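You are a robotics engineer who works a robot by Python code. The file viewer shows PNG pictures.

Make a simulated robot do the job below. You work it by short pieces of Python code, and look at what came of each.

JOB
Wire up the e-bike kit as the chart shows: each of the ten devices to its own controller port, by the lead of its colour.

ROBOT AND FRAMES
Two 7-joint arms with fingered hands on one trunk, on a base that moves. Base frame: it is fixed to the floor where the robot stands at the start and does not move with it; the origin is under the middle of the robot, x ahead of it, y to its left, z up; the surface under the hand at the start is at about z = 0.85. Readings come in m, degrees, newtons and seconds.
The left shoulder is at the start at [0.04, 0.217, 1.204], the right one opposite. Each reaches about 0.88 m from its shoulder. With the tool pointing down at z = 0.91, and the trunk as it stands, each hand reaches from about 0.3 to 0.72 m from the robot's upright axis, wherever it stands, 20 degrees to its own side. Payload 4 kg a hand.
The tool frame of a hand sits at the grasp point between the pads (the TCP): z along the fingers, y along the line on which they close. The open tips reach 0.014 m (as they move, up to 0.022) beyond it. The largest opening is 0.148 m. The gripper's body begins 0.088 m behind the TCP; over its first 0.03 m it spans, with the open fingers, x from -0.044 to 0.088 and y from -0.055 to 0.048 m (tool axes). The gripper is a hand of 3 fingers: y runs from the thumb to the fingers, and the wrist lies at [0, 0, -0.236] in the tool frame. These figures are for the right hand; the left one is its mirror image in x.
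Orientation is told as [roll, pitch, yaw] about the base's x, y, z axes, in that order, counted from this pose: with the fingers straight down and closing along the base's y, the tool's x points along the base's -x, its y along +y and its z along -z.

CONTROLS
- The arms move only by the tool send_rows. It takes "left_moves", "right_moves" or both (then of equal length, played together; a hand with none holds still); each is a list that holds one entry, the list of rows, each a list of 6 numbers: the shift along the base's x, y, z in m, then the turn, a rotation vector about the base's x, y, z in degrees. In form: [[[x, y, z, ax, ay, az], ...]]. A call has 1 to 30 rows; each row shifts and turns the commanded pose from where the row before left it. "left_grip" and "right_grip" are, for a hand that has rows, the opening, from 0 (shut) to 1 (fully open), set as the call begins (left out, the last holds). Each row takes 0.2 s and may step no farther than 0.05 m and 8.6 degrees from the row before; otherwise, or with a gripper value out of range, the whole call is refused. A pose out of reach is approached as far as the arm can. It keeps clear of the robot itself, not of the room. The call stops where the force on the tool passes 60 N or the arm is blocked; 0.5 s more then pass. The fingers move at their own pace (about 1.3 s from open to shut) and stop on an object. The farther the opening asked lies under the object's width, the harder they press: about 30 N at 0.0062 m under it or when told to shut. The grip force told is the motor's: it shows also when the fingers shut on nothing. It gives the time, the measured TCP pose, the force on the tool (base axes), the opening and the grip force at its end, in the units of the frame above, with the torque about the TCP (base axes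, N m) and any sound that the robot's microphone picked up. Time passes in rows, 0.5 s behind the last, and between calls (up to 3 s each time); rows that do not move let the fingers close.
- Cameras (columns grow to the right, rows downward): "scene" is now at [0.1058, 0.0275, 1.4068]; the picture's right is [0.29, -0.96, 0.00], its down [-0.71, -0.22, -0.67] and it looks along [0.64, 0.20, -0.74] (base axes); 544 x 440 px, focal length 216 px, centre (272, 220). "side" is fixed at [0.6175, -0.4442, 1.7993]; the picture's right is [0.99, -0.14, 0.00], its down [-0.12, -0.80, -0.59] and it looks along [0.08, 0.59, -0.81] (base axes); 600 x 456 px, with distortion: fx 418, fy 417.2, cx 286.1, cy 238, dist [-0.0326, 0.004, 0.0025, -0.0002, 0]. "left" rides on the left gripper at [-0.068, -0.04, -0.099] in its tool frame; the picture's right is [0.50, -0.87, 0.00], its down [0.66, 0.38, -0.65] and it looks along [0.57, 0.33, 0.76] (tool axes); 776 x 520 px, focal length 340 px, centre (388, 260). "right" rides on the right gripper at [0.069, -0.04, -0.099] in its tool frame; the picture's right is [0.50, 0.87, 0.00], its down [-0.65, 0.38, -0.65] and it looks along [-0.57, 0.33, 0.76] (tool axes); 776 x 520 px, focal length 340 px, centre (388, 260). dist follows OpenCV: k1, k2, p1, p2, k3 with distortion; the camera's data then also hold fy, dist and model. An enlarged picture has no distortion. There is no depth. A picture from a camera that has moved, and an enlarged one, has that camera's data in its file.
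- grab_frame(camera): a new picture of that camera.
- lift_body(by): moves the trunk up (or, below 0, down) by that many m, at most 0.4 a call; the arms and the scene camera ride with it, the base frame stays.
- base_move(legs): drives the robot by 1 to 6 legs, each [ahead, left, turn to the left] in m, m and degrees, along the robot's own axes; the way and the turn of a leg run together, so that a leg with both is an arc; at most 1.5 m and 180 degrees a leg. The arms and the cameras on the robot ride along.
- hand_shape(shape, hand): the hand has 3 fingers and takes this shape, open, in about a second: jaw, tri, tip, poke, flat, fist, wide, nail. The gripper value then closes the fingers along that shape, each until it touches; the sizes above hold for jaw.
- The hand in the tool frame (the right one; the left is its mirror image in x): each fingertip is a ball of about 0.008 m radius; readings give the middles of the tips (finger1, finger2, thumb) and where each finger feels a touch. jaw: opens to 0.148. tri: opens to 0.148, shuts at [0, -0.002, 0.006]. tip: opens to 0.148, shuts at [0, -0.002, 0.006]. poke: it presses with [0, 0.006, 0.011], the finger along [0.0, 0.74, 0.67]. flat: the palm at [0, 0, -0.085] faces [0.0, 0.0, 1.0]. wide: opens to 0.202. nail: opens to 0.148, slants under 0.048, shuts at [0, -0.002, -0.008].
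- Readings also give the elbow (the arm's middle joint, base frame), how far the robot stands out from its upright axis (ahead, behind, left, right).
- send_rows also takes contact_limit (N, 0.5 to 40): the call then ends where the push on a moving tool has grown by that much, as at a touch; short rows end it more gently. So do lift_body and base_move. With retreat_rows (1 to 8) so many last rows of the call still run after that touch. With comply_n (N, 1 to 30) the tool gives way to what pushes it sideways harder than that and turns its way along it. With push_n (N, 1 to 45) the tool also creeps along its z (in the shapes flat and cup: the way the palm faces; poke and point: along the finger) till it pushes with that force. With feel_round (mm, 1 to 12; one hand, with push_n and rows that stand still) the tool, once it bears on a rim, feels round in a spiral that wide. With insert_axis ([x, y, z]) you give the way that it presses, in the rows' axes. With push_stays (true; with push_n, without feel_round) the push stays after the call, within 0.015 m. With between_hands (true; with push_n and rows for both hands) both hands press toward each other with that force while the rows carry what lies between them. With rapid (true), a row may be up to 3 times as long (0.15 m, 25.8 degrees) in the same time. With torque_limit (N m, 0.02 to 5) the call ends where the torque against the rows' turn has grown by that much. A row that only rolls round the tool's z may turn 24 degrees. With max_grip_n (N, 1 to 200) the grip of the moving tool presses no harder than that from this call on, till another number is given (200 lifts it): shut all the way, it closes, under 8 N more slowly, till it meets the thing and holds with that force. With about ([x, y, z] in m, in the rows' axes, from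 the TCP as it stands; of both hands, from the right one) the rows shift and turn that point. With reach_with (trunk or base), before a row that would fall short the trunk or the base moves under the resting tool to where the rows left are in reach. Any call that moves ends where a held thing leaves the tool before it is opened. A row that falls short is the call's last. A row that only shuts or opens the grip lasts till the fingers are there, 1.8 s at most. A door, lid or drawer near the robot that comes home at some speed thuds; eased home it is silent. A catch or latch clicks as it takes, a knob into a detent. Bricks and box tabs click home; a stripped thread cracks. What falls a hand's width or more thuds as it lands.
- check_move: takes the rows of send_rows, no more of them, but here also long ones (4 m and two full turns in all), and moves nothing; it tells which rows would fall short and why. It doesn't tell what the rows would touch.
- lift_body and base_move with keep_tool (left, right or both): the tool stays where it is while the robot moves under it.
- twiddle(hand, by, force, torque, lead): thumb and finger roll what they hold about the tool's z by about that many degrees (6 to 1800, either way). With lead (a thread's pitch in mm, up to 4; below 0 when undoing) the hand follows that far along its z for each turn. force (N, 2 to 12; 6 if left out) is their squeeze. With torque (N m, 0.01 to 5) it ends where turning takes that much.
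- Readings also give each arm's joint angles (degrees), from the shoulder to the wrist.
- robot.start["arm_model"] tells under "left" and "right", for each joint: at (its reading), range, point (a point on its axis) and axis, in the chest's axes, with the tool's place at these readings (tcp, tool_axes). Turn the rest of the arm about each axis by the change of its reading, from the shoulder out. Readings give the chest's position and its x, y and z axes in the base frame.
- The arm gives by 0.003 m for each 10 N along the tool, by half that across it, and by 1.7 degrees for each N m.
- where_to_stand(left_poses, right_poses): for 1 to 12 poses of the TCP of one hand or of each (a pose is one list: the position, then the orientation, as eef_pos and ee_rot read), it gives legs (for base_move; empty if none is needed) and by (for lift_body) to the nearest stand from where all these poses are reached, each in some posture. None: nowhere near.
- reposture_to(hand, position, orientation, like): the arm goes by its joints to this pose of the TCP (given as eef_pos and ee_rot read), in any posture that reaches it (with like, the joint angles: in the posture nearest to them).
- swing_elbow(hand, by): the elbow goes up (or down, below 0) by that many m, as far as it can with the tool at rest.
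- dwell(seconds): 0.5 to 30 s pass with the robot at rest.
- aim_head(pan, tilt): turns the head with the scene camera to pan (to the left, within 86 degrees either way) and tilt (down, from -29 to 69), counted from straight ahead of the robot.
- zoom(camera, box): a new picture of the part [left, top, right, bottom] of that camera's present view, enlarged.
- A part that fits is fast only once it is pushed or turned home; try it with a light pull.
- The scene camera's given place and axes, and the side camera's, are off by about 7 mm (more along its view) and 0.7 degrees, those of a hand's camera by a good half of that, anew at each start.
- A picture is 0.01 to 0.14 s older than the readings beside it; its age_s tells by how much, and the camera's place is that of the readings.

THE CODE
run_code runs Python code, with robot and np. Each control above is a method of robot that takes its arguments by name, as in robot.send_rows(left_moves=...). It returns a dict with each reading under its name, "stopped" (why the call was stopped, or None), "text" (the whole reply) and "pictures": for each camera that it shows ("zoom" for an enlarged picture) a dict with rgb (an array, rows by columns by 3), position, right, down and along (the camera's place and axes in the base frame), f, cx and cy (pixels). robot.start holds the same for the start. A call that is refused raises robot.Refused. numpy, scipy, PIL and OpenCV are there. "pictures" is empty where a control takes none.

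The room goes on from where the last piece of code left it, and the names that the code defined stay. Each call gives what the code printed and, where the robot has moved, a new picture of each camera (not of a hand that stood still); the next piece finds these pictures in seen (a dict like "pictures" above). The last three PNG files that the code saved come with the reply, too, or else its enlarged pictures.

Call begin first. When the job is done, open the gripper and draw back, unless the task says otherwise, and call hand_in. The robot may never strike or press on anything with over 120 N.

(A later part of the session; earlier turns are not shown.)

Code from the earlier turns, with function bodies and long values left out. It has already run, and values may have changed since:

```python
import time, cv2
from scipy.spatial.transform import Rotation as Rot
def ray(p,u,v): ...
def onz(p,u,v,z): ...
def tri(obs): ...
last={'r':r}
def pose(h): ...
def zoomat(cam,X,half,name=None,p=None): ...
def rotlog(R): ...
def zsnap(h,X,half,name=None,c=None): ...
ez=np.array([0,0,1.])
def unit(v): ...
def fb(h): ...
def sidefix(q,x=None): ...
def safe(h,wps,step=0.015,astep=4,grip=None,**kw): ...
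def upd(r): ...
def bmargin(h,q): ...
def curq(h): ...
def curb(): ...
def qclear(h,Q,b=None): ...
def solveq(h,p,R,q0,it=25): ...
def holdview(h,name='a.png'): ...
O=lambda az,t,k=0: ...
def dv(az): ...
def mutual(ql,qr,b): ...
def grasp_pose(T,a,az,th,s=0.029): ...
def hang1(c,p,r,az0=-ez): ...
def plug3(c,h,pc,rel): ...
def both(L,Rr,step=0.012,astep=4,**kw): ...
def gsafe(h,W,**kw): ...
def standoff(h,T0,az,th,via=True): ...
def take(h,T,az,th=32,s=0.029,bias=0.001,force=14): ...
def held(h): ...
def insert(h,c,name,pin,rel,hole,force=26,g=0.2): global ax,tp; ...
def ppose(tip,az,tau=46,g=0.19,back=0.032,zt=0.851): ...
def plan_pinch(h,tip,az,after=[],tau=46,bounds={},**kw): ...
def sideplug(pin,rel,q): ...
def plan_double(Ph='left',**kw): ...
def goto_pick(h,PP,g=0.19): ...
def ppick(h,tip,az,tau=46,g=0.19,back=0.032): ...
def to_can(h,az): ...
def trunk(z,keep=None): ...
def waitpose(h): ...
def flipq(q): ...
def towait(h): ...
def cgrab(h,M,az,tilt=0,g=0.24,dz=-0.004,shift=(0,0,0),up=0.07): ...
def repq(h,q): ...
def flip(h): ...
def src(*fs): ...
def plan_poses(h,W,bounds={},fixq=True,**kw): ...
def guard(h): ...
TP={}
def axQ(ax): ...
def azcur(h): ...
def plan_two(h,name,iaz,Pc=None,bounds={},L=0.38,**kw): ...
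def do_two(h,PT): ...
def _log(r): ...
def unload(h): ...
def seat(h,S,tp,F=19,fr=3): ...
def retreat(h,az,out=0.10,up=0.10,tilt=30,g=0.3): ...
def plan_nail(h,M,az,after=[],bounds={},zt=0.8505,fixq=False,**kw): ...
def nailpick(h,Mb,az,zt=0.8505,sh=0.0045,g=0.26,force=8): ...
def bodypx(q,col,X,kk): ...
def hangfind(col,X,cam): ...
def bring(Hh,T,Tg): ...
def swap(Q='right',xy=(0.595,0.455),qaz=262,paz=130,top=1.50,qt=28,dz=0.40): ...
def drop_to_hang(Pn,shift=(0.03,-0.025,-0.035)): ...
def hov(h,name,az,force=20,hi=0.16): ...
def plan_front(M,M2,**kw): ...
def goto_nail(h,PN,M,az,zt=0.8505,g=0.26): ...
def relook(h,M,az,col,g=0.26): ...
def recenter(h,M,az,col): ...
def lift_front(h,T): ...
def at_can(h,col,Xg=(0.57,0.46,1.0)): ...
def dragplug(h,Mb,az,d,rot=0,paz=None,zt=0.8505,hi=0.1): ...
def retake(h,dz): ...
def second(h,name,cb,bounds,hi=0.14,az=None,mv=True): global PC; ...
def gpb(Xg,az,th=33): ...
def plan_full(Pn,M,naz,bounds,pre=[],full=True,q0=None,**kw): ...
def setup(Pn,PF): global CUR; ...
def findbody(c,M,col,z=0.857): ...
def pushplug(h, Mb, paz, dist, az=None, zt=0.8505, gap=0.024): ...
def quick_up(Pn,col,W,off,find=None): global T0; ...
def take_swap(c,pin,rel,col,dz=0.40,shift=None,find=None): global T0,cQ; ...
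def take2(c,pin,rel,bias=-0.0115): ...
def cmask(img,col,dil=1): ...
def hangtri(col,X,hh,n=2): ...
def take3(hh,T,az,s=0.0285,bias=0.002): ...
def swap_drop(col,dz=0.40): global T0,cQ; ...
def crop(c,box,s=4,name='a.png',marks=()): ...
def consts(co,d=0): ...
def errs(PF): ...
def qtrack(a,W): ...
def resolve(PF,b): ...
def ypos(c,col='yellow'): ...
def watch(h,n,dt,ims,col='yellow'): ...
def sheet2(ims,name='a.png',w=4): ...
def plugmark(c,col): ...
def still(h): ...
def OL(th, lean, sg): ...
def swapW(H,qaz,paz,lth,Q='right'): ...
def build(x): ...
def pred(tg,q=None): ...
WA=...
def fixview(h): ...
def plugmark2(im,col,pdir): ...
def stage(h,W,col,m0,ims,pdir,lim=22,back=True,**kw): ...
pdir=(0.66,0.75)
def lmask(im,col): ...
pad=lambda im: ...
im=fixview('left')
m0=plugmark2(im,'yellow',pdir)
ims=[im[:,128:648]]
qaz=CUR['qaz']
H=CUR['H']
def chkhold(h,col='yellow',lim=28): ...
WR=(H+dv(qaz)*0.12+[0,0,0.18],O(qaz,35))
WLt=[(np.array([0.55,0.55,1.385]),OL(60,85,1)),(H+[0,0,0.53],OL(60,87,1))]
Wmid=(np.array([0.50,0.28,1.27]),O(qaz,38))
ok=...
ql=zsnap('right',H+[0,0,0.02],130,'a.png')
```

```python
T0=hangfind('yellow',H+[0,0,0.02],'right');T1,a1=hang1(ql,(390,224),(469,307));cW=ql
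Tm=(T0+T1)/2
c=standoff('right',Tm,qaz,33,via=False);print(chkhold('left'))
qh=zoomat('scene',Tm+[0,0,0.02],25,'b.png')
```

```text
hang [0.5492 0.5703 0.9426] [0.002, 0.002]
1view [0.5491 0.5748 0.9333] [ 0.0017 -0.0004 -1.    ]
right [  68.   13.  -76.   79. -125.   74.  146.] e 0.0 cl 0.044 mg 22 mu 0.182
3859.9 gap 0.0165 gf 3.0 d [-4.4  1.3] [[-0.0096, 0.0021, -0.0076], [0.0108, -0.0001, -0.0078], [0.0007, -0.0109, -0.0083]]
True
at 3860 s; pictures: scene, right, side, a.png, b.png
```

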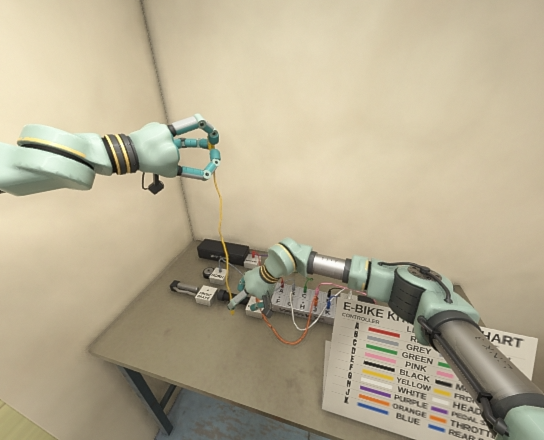

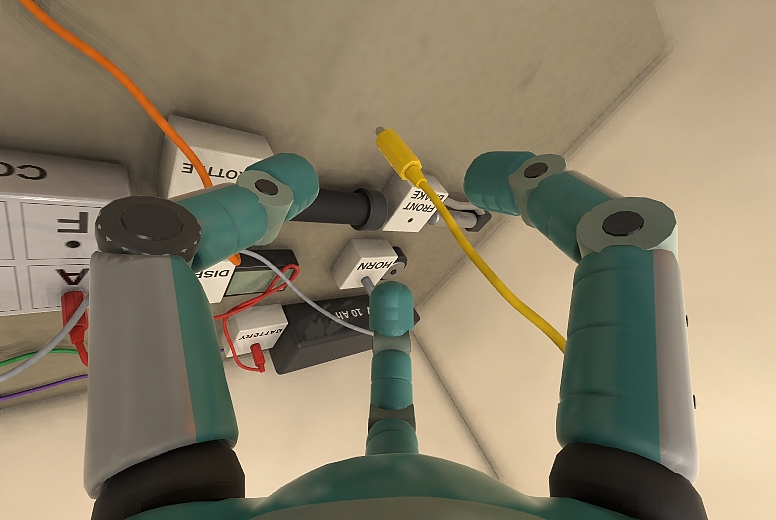

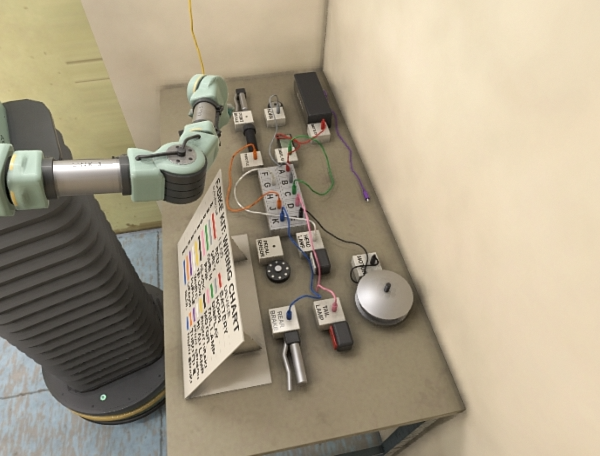

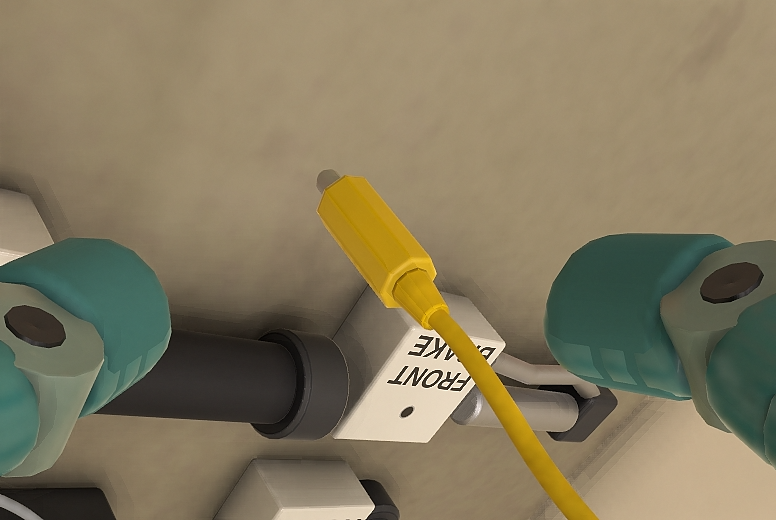

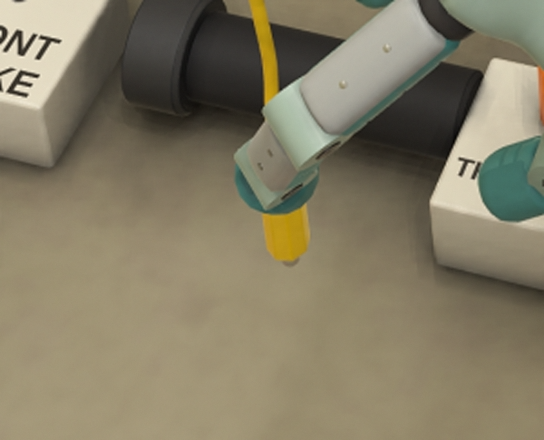

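```python
T,a=hang1(c,(329,181),(435,318));print(T-T1,T-T0,tri([(cW,390,224),(c,329,181)]))
z=0.5*T[2]+0.5*T1[2];T2=onz(c,329,181,z+0.00275)-[0,0,0.00275];print(T2)
cQ=take('right',T2,qaz,33,s=0.0285);print(chkhold('left'),held('right'))
```

```text
1view [0.5461 0.5663 0.9381] [-0.0061  0.0026 -1.    ]
[-0.003  -0.0085  0.0048] [-0.0032 -0.0041 -0.0045] (array([0.5496, 0.5758, 0.9329]), [0.0014, 0.0014])
[0.547  0.5685 0.9357]
right [  67.    5.  -82.   67. -121.   64.  144.] e 0.0 cl 0.041 mg 24 mu 0.2
  gap 0.0165 gf 13.9 F [0.4, -0.8, 0.2] tips [[0.0097, 0.0061, 0.0034], [-0.01, 0.0049, 0.0038], [0.0003, -0.0124, 0.0039]] touch [[0.0061, 0.0032, 0.0026], [-0.0053, 0.0035, 0.0031], [-0.0006, -0.0071, 0.005]]
3875.0 gap 0.0165 gf 3.7 d [-4.4  1.1] [[-0.009, 0.0024, -0.0082], [0.0114, 0.0005, -0.0078], [0.0015, -0.0106, -0.0078]]
True True
at 3875 s; pictures: scene, right, side, a.png
```

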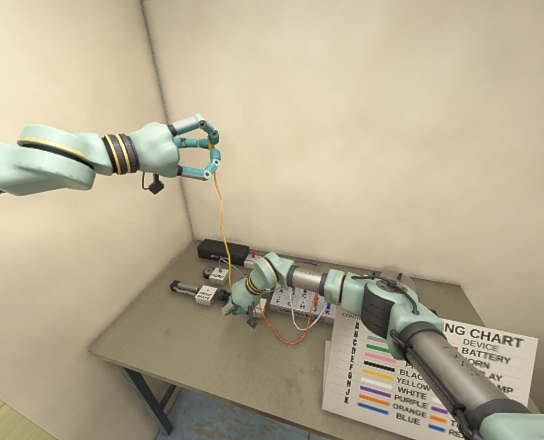

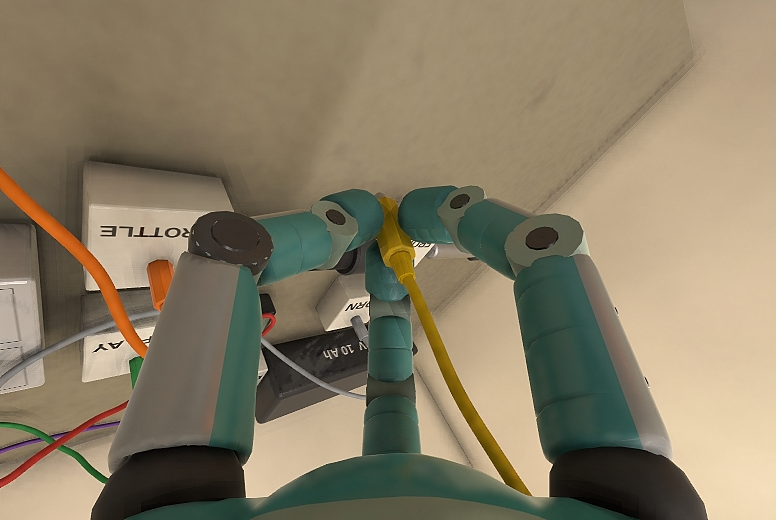

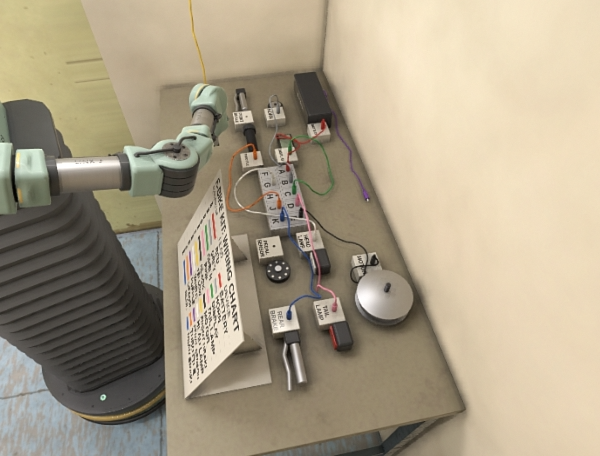

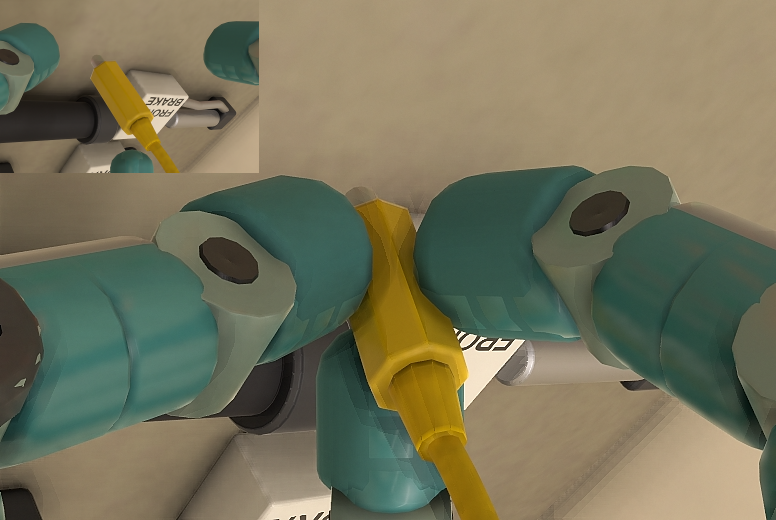

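```python
TP['right']=plug3(cQ,'right',(362,201),(442,444))
paz=CUR['paz'];Qs,Ps=swapW(H,qaz,paz,60.)
def pred2(L,Rr):
    q={a:curq(a) for a in ['left','right']};cur={a:pose(a) for a in q};ok=True
    for l,r_ in zip(L,Rr):
        o=[9,9,9,99,99,0]
        for t in np.linspace(0,1,7)[1:]:
            for i,(a,w) in enumerate((('left',l),('right',r_))):
                Pi=cur[a][0]*(1-t)+np.array(w[0])*t;Ri=Rot.from_rotvec(t*rotlog(w[1]@cur[a][1].T)).as_matrix()@cur[a][1]
                q[a],e=solveq(a,Pi,Ri,q[a],8);o[i]=min(o[i],qclear(a,q[a][None])[0][0]);o[3+i]=min(o[3+i],bmargin(a,q[a][None])[0]);o[5]=max(o[5],e)
            o[2]=min(o[2],mutual(q['left'][None],q['right'][None],curb()[None])[0])
        cur={'left':l,'right':r_};print(np.round(o,3),'dist',np.linalg.norm(l[0]-r_[0]).round(3),q['left'].round(0),q['right'].round(0));ok&=min(o[:3])>0.02 and o[5]<0.003
    return ok
print(pred2(Ps,Qs))
```

```text
tp [ 0.0013 -0.006   0.0289] ax [ 0.0155 -0.2598  0.9655] theta 15.1 grip from tip 0.026 [0.  1.2 1.2 0.3]
[ 0.106  0.051  0.174 12.865 24.846  0.   ] dist 0.34 [ 129.   61. -122.  101.  -23.   20.   30.] [  75.   14.  -72.   84. -124.   83.  147.]
[ 0.095  0.083  0.189 25.729 25.111  0.   ] dist 0.262 [ 105.   63.  -96.  101. -101.   48.   85.] [  89.   22.  -67.   91. -116.   96.  145.]
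[ 0.102  0.168  0.167 44.314 27.079  0.   ] dist 0.306 [ 97.  40. -95.  71. -98.  93. 103.] [ 109.   16.  -72.   74. -100.   97.  139.]
[ 0.141  0.109  0.123 14.728 21.561  0.   ] dist 0.402 [  67.   43.  -62.  103. -134.   93.  157.] [124.  -1. -83.  39. -86. 103. 124.]
True
at 3875 s; pictures: none, as the robot has not moved
```

```python
print(curq('left'))
Ps=[(H+[0,0.10,0.46],OL(66,58,1)),(H+[0,0.16,0.33],OL(85,35,1)),(H+[0,0.12,0.21],O(122,16)),(H+[-0.02,0.04,0.15],O(paz,28))]
print(pred2(Ps,Qs))
```

```text
[ 127.9   54.9 -109.7  114.5   58.6  -11.3  -29. ]
[ 0.12   0.051  0.169  5.096 24.846  0.   ] dist 0.327 [ 124.   56. -103.   97.  -82.   52.   76.] [  75.   14.  -72.   84. -124.   83.  147.]
[ 0.117  0.083  0.18  46.5   25.111  0.   ] dist 0.252 [ 109.   52.  -94.   94. -112.   79.   89.] [  89.   22.  -67.   91. -116.   96.  145.]
[ 0.131  0.168  0.151 51.759 27.079  0.   ] dist 0.306 [  98.   38.  -95.   72. -102.   96.  107.] [ 109.   16.  -72.   74. -100.   97.  139.]
[ 0.144  0.109  0.116 15.032 21.561  0.   ] dist 0.402 [  67.   42.  -61.  103. -134.   93.  157.] [124.  -1. -83.  39. -86. 103. 124.]
True
at 3875 s; pictures: none, as the robot has not moved
```

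```python
def trk(a,W,q=None):
    q=curq(a) if q is None else q;out=[]
    cur=pose(a)
    for w in W:
        for t in np.linspace(0,1,9)[1:]:
            Pi=cur[0]*(1-t)+np.array(w[0])*t;Ri=Rot.from_rotvec(t*rotlog(w[1]@cur[1].T)).as_matrix()@cur[1];q,e=solveq(a,Pi,Ri,q,8);out.append(q)
        cur=w
    return np.array(out)
for th in (35,45,60,80):
  for ln in (50,65,80):
    for dy in (0.0,0.06):
        Qt=trk('left',[(H+[0,dy,0.47],OL(th,ln,1))]);print(th,ln,dy,Qt[-1].round(0),'max j6',Qt[:,5].max().round(0))
```

```text
35 50 0.0 [117.  41. -93.  79. -67.  78.  34.] max j6 78.0
35 50 0.06 [116.  43. -92.  70. -69.  88.  22.] max j6 88.0
35 65 0.0 [114.  48. -94.  87. -51.  60.  31.] max j6 60.0
35 65 0.06 [111.  50. -91.  77. -53.  72.  20.] max j6 72.0
35 80 0.0 [110.  53. -97.  92. -27.  44.  15.] max j6 44.0
35 80 0.06 [105.  54. -91.  82. -33.  58.  10.] max j6 58.0
45 50 0.0 [120.  44. -95.  88. -72.  69.  52.] max j6 69.0
45 50 0.06 [118.  46. -92.  80. -73.  78.  40.] max j6 78.0
45 65 0.0 [ 121.   50. -102.   96.  -55.   45.   50.] max j6 45.0
45 65 0.06 [115.  54. -94.  88. -57.  57.  39.] max j6 57.0
45 80 0.0 [ 121.   54. -112.  102.  -17.   24.   21.] max j6 24.0
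45 80 0.06 [ 112.   58. -100.   94.  -31.   39.   23.] max j6 39.0
60 50 0.0 [125.  45. -98.  98. -86.  63.  81.] max j6 63.0
60 50 0.06 [121.  49. -95.  91. -84.  69.  68.] max j6 69.0
60 65 0.0 [107.  52. -78. 108. 107. -54. -59.] max j6 -9.0
60 65 0.06 [ 125.   56. -106.  101.  -73.   40.   73.] max j6 40.0
60 80 0.0 [101.  57. -81. 115.  84. -31. -54.] max j6 -11.0
60 80 0.06 [ 97.  61. -76. 108. 107. -32. -80.] max j6 -6.0
80 50 0.0 [117.  42. -83. 106. 108. -83. -23.] max j6 -17.0
80 50 0.06 [115.  47. -81. 102. 111. -82. -34.] max j6 -14.0
80 65 0.0 [111.  47. -80. 119.  85. -72. -15.] max j6 -18.0
80 65 0.06 [109.  54. -80. 114.  89. -66. -29.] max j6 -16.0
80 80 0.0 [100.  51. -75. 127.  59. -66.  -6.] max j6 -19.0
80 80 0.06 [ 99.  58. -76. 122.  62. -53. -19.] max j6 -17.0
at 3875 s; pictures: none, as the robot has not moved
```

```python
Ps=[(H+[0,0.02,0.50],OL(78,76,1)),(H+[0,0.09,0.45],OL(85,64,1)),(H+[0,0.16,0.33],OL(98,42,1)),(H+[0,0.12,0.21],O(128,16)),(H+[-0.02,0.04,0.15],O(paz,28))]
Qs2=[(pose('right')[0]+[0,-0.015,0.06],O(qaz,33))]+Qs
if pred2(Ps,Qs2):
    r=both(Ps[:3],Qs2[:3],step=0.014,astep=4);print(chkhold('left'),held('right'),curq('left'))
    r=both(Ps[3:],Qs2[3:],step=0.014,astep=4);print(chkhold('left'),held('right'),curq('left'))
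```

```text
[ 0.115  0.046  0.153 23.75  25.872  0.   ] dist 0.42 [109.  53. -81. 120.  73. -58. -18.] [  70.    9.  -76.   76. -125.   74.  146.]
[ 0.112  0.053  0.143 24.491 25.527  0.   ] dist 0.314 [103.  55. -74. 115.  87. -72. -26.] [  75.   14.  -71.   84. -125.   84.  146.]
[ 0.112  0.082  0.163 30.473 25.39   0.   ] dist 0.252 [ 97.  53. -78. 104.  97. -89. -21.] [  89.   21.  -67.   91. -116.   96.  145.]
[ 0.125  0.168  0.145 34.82  27.1    0.   ] dist 0.306 [  90.   39.  -80.   74.  129. -105.   -2.] [ 109.   16.  -72.   74. -100.   97.  139.]
[ 0.143  0.109  0.114 38.648 21.561  0.   ] dist 0.402 [ 75.  45. -74. 103. 102. -83.  31.] [124.  -1. -83.  39. -87. 103. 124.]
3880.4 gap 0.0151 gf 3.2 d [-3.6 -1.2] [[-0.0091, 0.0025, -0.0085], [0.0111, 0.0012, -0.0086], [0.0005, -0.0114, -0.0076]]
True True [ 128.9   48.6 -122.7  104.7   98.2  -60.   -23.6]
3886.5 gap 0.0149 gf 4.0 d [-7.  17.8] [[-0.0092, 0.0017, -0.0084], [0.0087, 0.0006, -0.0053], [0.0014, -0.0112, -0.0071]]
True True [ 110.1   40.1 -125.2  104.2  105.5  -44.1   23.2]
at 3887 s; pictures: scene, right, left, side, 3259_zoom.png, 3262_zoom.png
```

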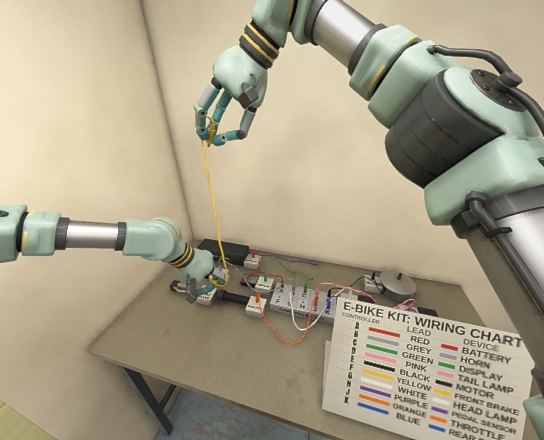

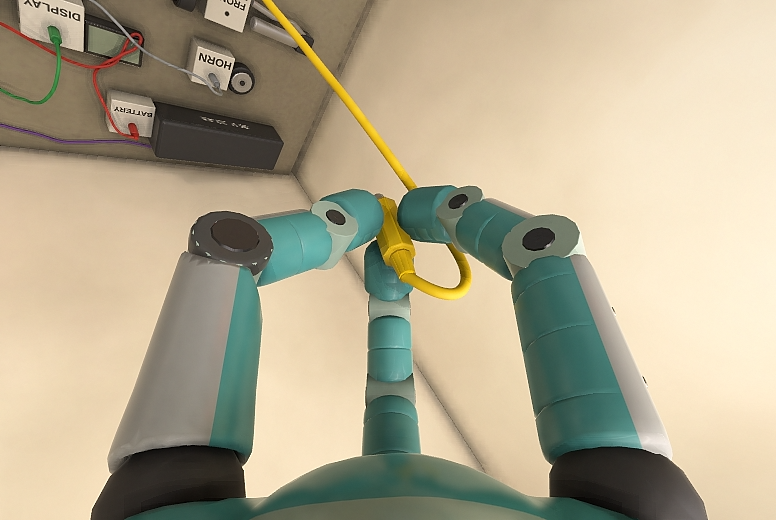

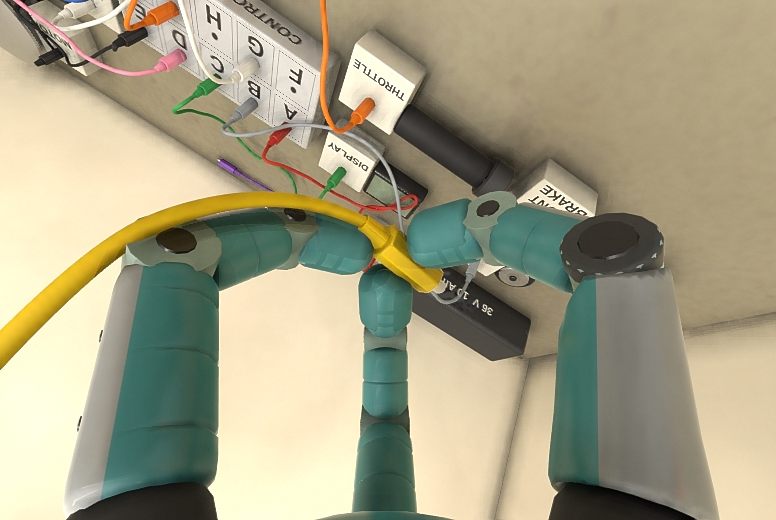

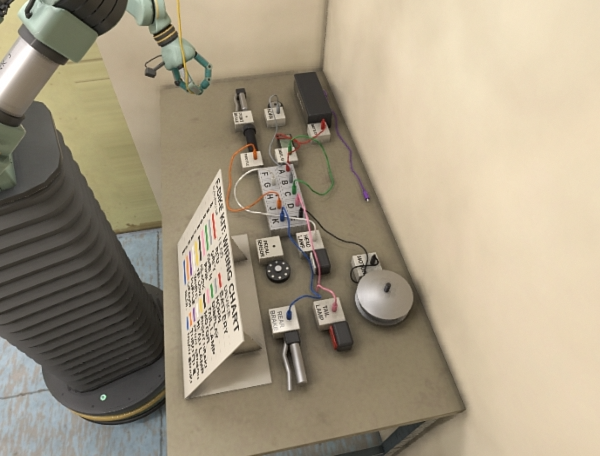

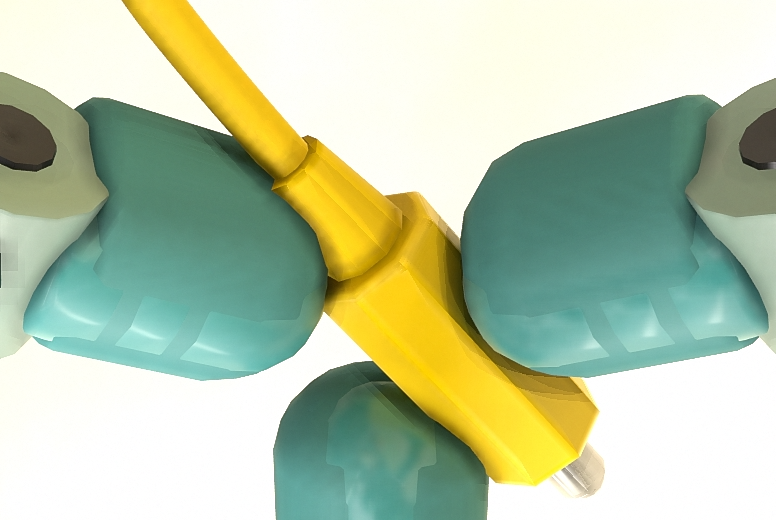

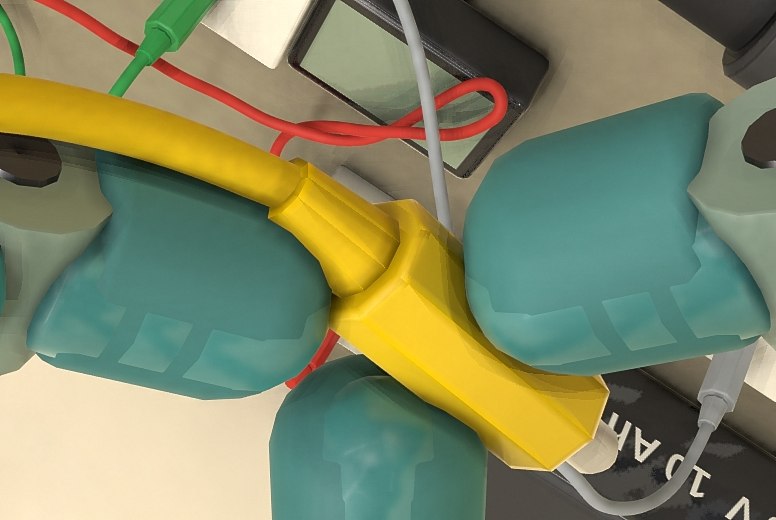

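```python
drop_to_hang('left',-dv(paz)*0.038+[0,0,-0.025]);cQ=holdview('right','c.png')
X=pose('right')[0]+[0,0,-0.47]
T0=hangfind('yellow',X,'left')
c=standoff('left',T0,paz,33,via=False)
qs=sidefix(zoomat('side',T0+[0,0,0.02],30,'b.png'))
```

```text
gap 0.0524 gf 0.1 F [-0.1, 0.6, 0.0] tips [[-0.0303, 0.0172, -0.0055], [0.0299, 0.0172, -0.0047], [0.0004, -0.0335, -0.0044]] touch None
right [120.   1. -81.  39. -90. 103. 120.] e 0.0 cl 0.125 mg 24 mu 0.144
hang [0.4829 0.5213 1.0961] [0.0218, 0.0218]
Traceback (most recent call last):
  File "code363", line 3, in <module>
    T0=hangfind('yellow',X,'left')
  File "code245", line 9, in hangfind
    if T is None: Image.fromarray(np.hstack([ims[0][:440],ims[1][:440]])).save('b.png');raise Exception('not found')
                                                                                        ^^^^^^^^^^^^^^^^^^^^^^^^^^^^
Exception: not found
at 3899 s; pictures: scene, right, left, side, c.png, b.png
```

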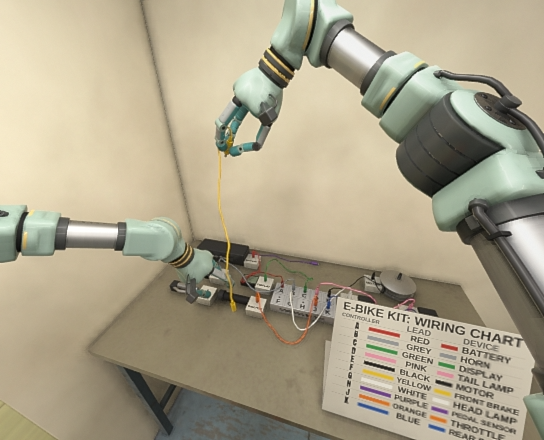

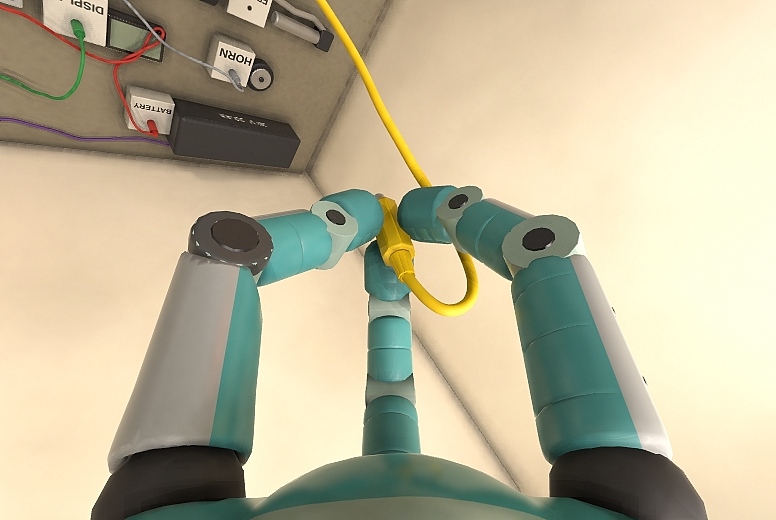

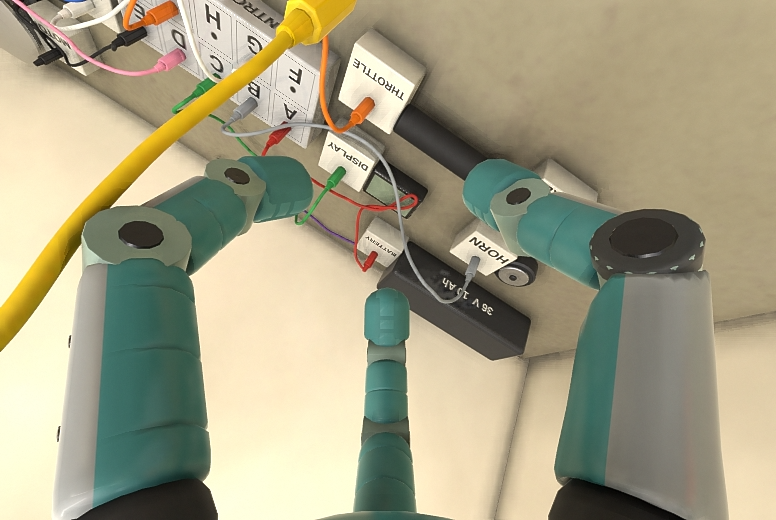

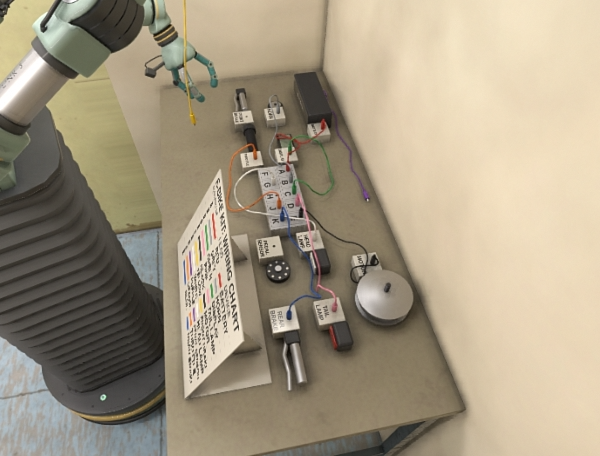

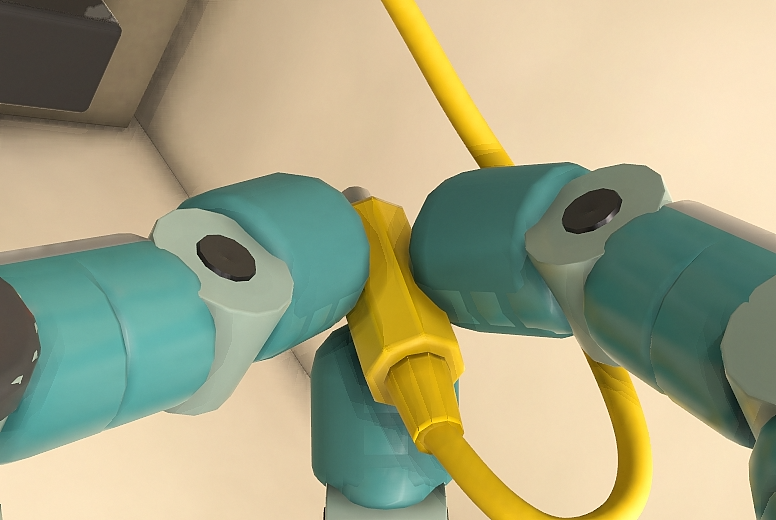

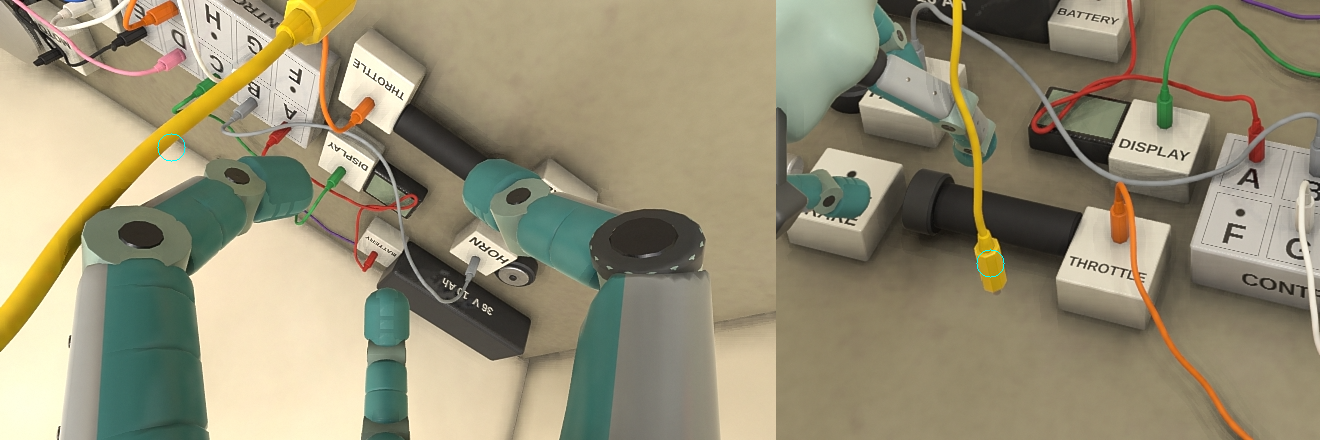

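```python
T0=hangfind('yellow',np.array([0.51,0.51,1.04]),'side');print(pose('left')[0],pose('right')[0])
```

```text
hang [0.5044 0.532  1.0224] [0.006, 0.006]
[0.5309 0.5883 1.0989] [0.5711 0.5311 1.4762]
at 3899 s; pictures: 3279_zoom.png, 3281_zoom.png
```

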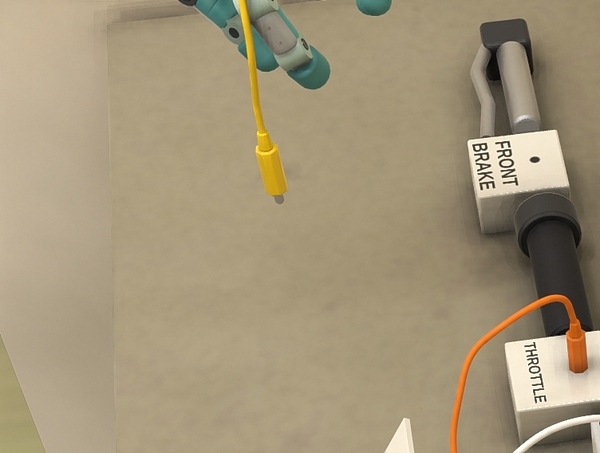

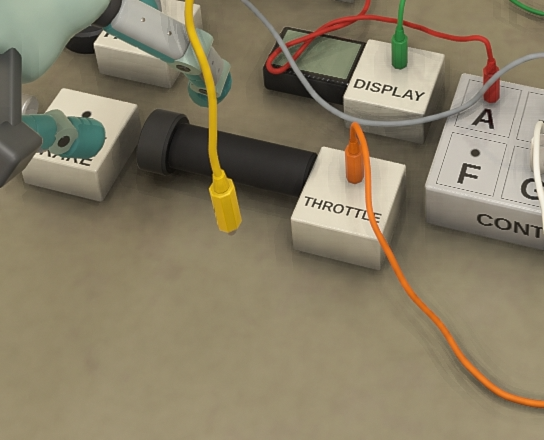

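```python
P,R=pose('right');gsafe('right',[(P+[0.025,0.0,-0.02],R)],step=0.005);T0=T0+[0.025,0,-0.02]
P,R=pose('left');Pg,Rg=grasp_pose(T0,-ez,paz,33);Pv=Pg-Rg[:,2]*0.06+dv(paz)*0.012
gsafe('left',[(P+dv(paz)*0.06+[0,0,0.01],R),(Pv+dv(paz)*0.045+[0,0,0.01],Rg)],step=0.012)
c=standoff('left',T0,paz,33,via=False)
qs=sidefix(zoomat('side',T0+[0,0,0.02],30,'b.png'));print(curq('left'))
```

```text
right [118.   0. -82.  34. -91. 103. 116.] e 0.0 cl 0.13 mg 22 mu 0.142
left [ 84.  58. -91. 123.  91. -65.  37.] e 0.0 cl 0.104 mg 21 mu 0.175
left [  95.   49. -108.  117.   87.  -53.   39.] e 0.0 cl 0.12 mg 27 mu 0.198
[ 104.8   46.3 -119.9  117.7   85.   -44.3   40.9]
at 3906 s; pictures: scene, right, left, side, a.png, b.png
```

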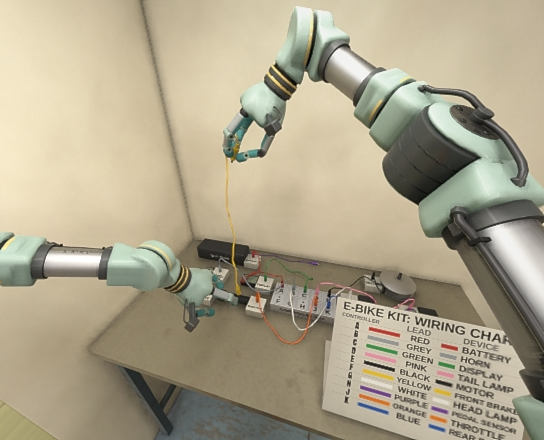

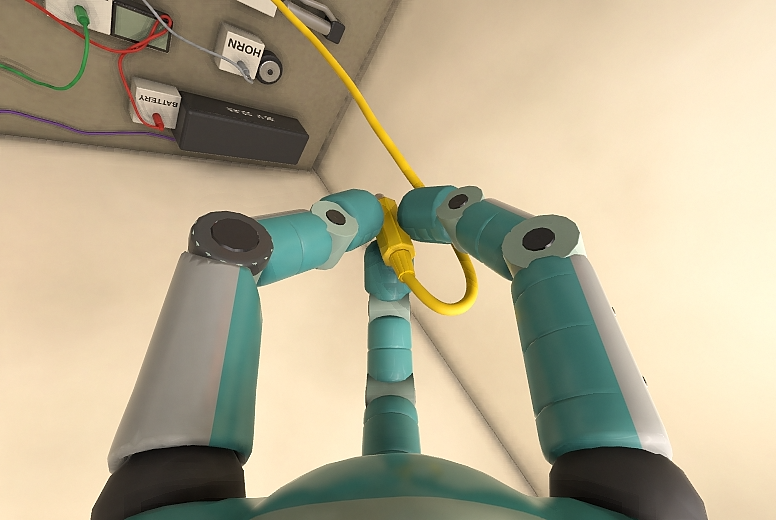

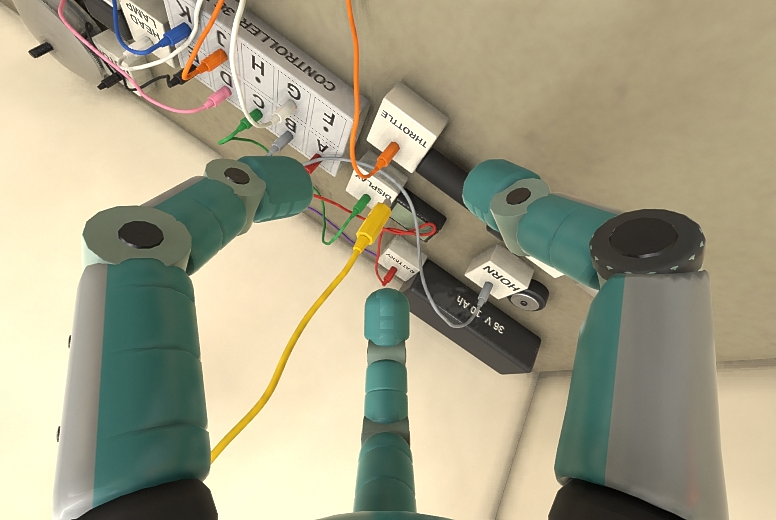

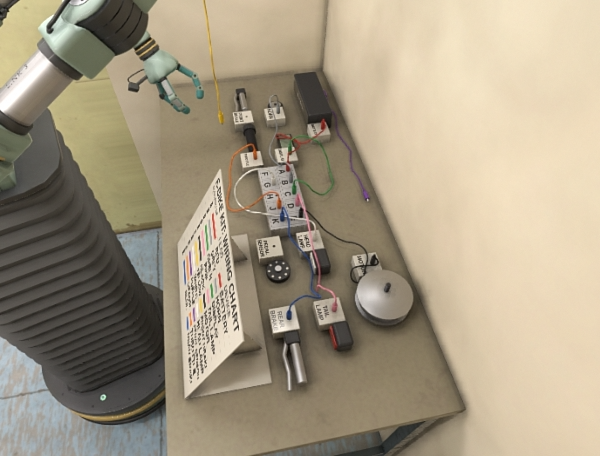

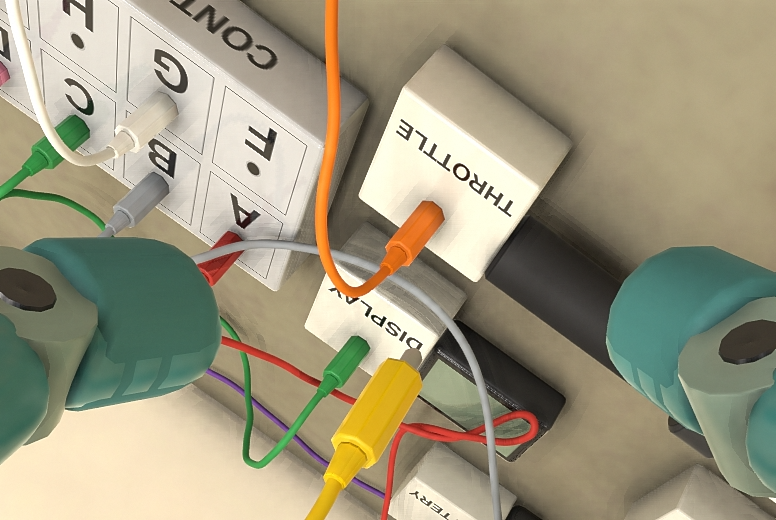

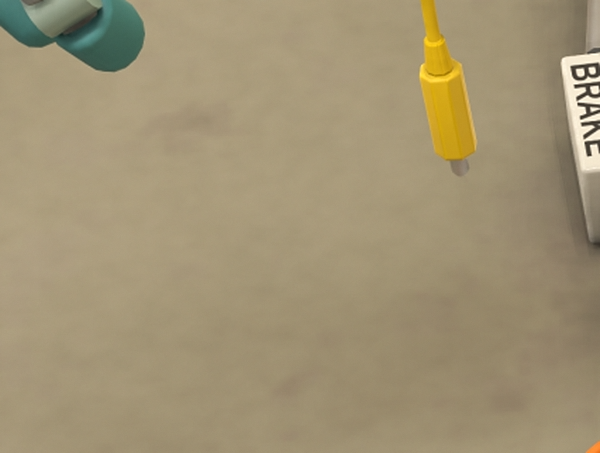

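```python
A,e1=tri([(qs,460,167),(c,412,356)]);B,e2=tri([(qs,433,38),(c,335,480)]);print(A,e1,B,e2,unit(A-B),np.linalg.norm(A-B))
T0=A-[0,0,0.00275]
c=standoff('left',T0,paz,33,via=False);upd(robot.dwell(seconds=2))
T=hangtri('yellow',T0+[0,0,0.022],'left',n=3)
c=zsnap('left',T0+[0,0,0.025],150,'a.png');qs=sidefix(zoomat('side',T0+[0,0,0.02],30,'b.png'))
```

```text
[0.5817 0.5458 1.0014] [0.0046, 0.0046] [0.5794 0.5478 1.0475] [0.0048, 0.0048] [ 0.0517 -0.0453 -0.9976] 0.04617707558666955
left [ 89.  45. -99. 104.  95. -56.  28.] e 0.0 cl 0.135 mg 34 mu 0.171
tri [0.5854 0.5476 0.9996] [0.0051, 0.0051]
tri [0.5859 0.5477 0.9994] [0.005, 0.005]
tri [0.5863 0.5477 0.9996] [0.0051, 0.0051]
at 3912 s; pictures: scene, left, side, a.png, b.png
```

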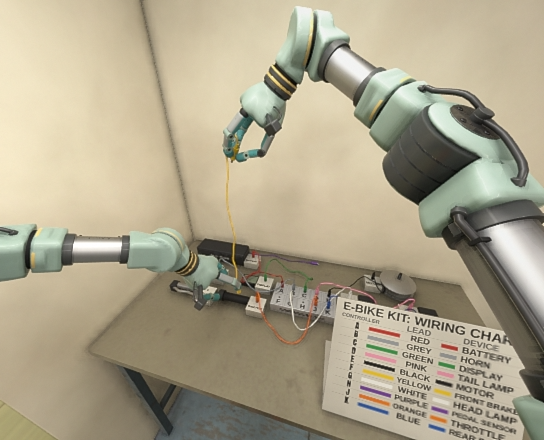

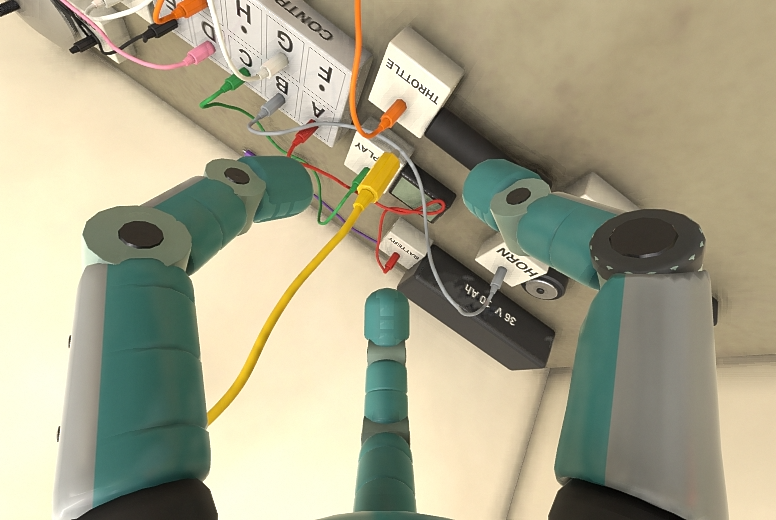

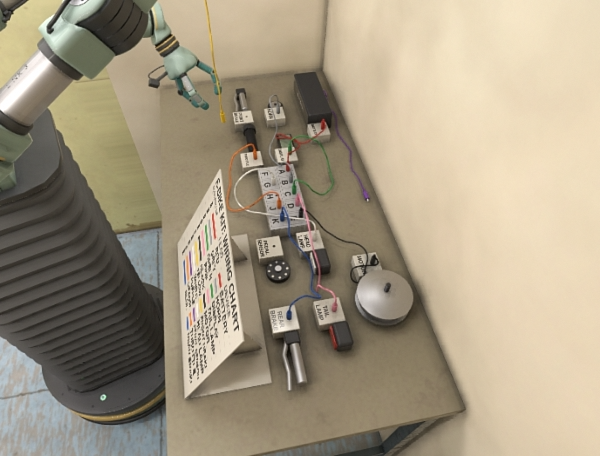

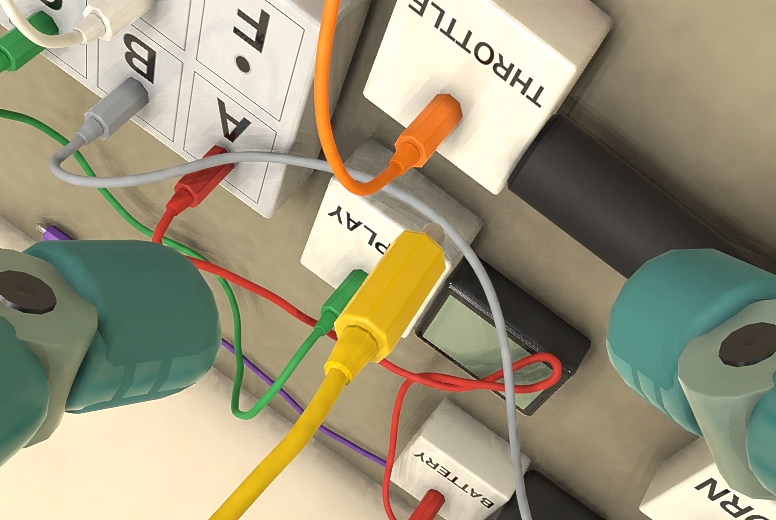

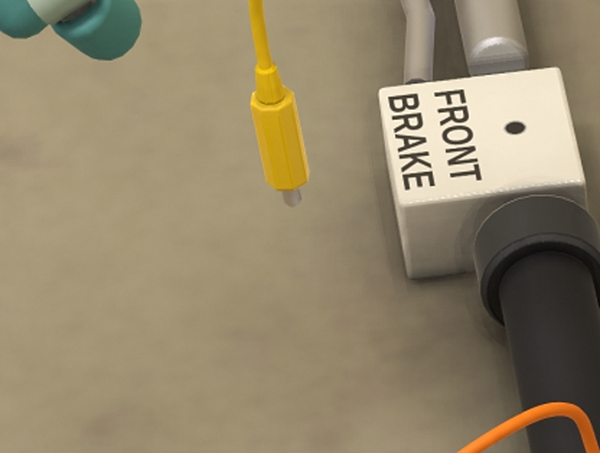

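```python
T1,a1=hang1(c,(433,236),(338,373),az0=unit(np.array([0.05,-0.04,-1])))
o,d=ray(c,433,236);Tt=o+d*((T+[0,0,0.00275]-o)@d)-[0,0,0.00275];print(T1,Tt)
T2=(T1+Tt)/2
cL=take('left',T2-[0.0014,-0.001,0],paz,33,s=0.029);guard('right');print(held('left'))
```

```text
1view [0.5858 0.5495 1.0044] [ 0.0499 -0.0398 -0.998 ]
[0.5858 0.5495 1.0044] [0.5882 0.5495 1.002 ]
left [ 83.  37. -98.  93.  92. -53.  25.] e 0.0 cl 0.157 mg 41 mu 0.169
  gap 0.0123 gf 13.9 F [0.4, 0.2, -0.3] tips [[-0.0113, 0.0052, 0.005], [0.0097, 0.0051, 0.0048], [-0.0006, -0.0114, 0.0051]] touch [[-0.0059, 0.004, 0.0038], [0.0047, 0.0039, 0.0047], [0.0, -0.0058, 0.0062]]
True
at 3927 s; pictures: scene, left, side, a.png
```

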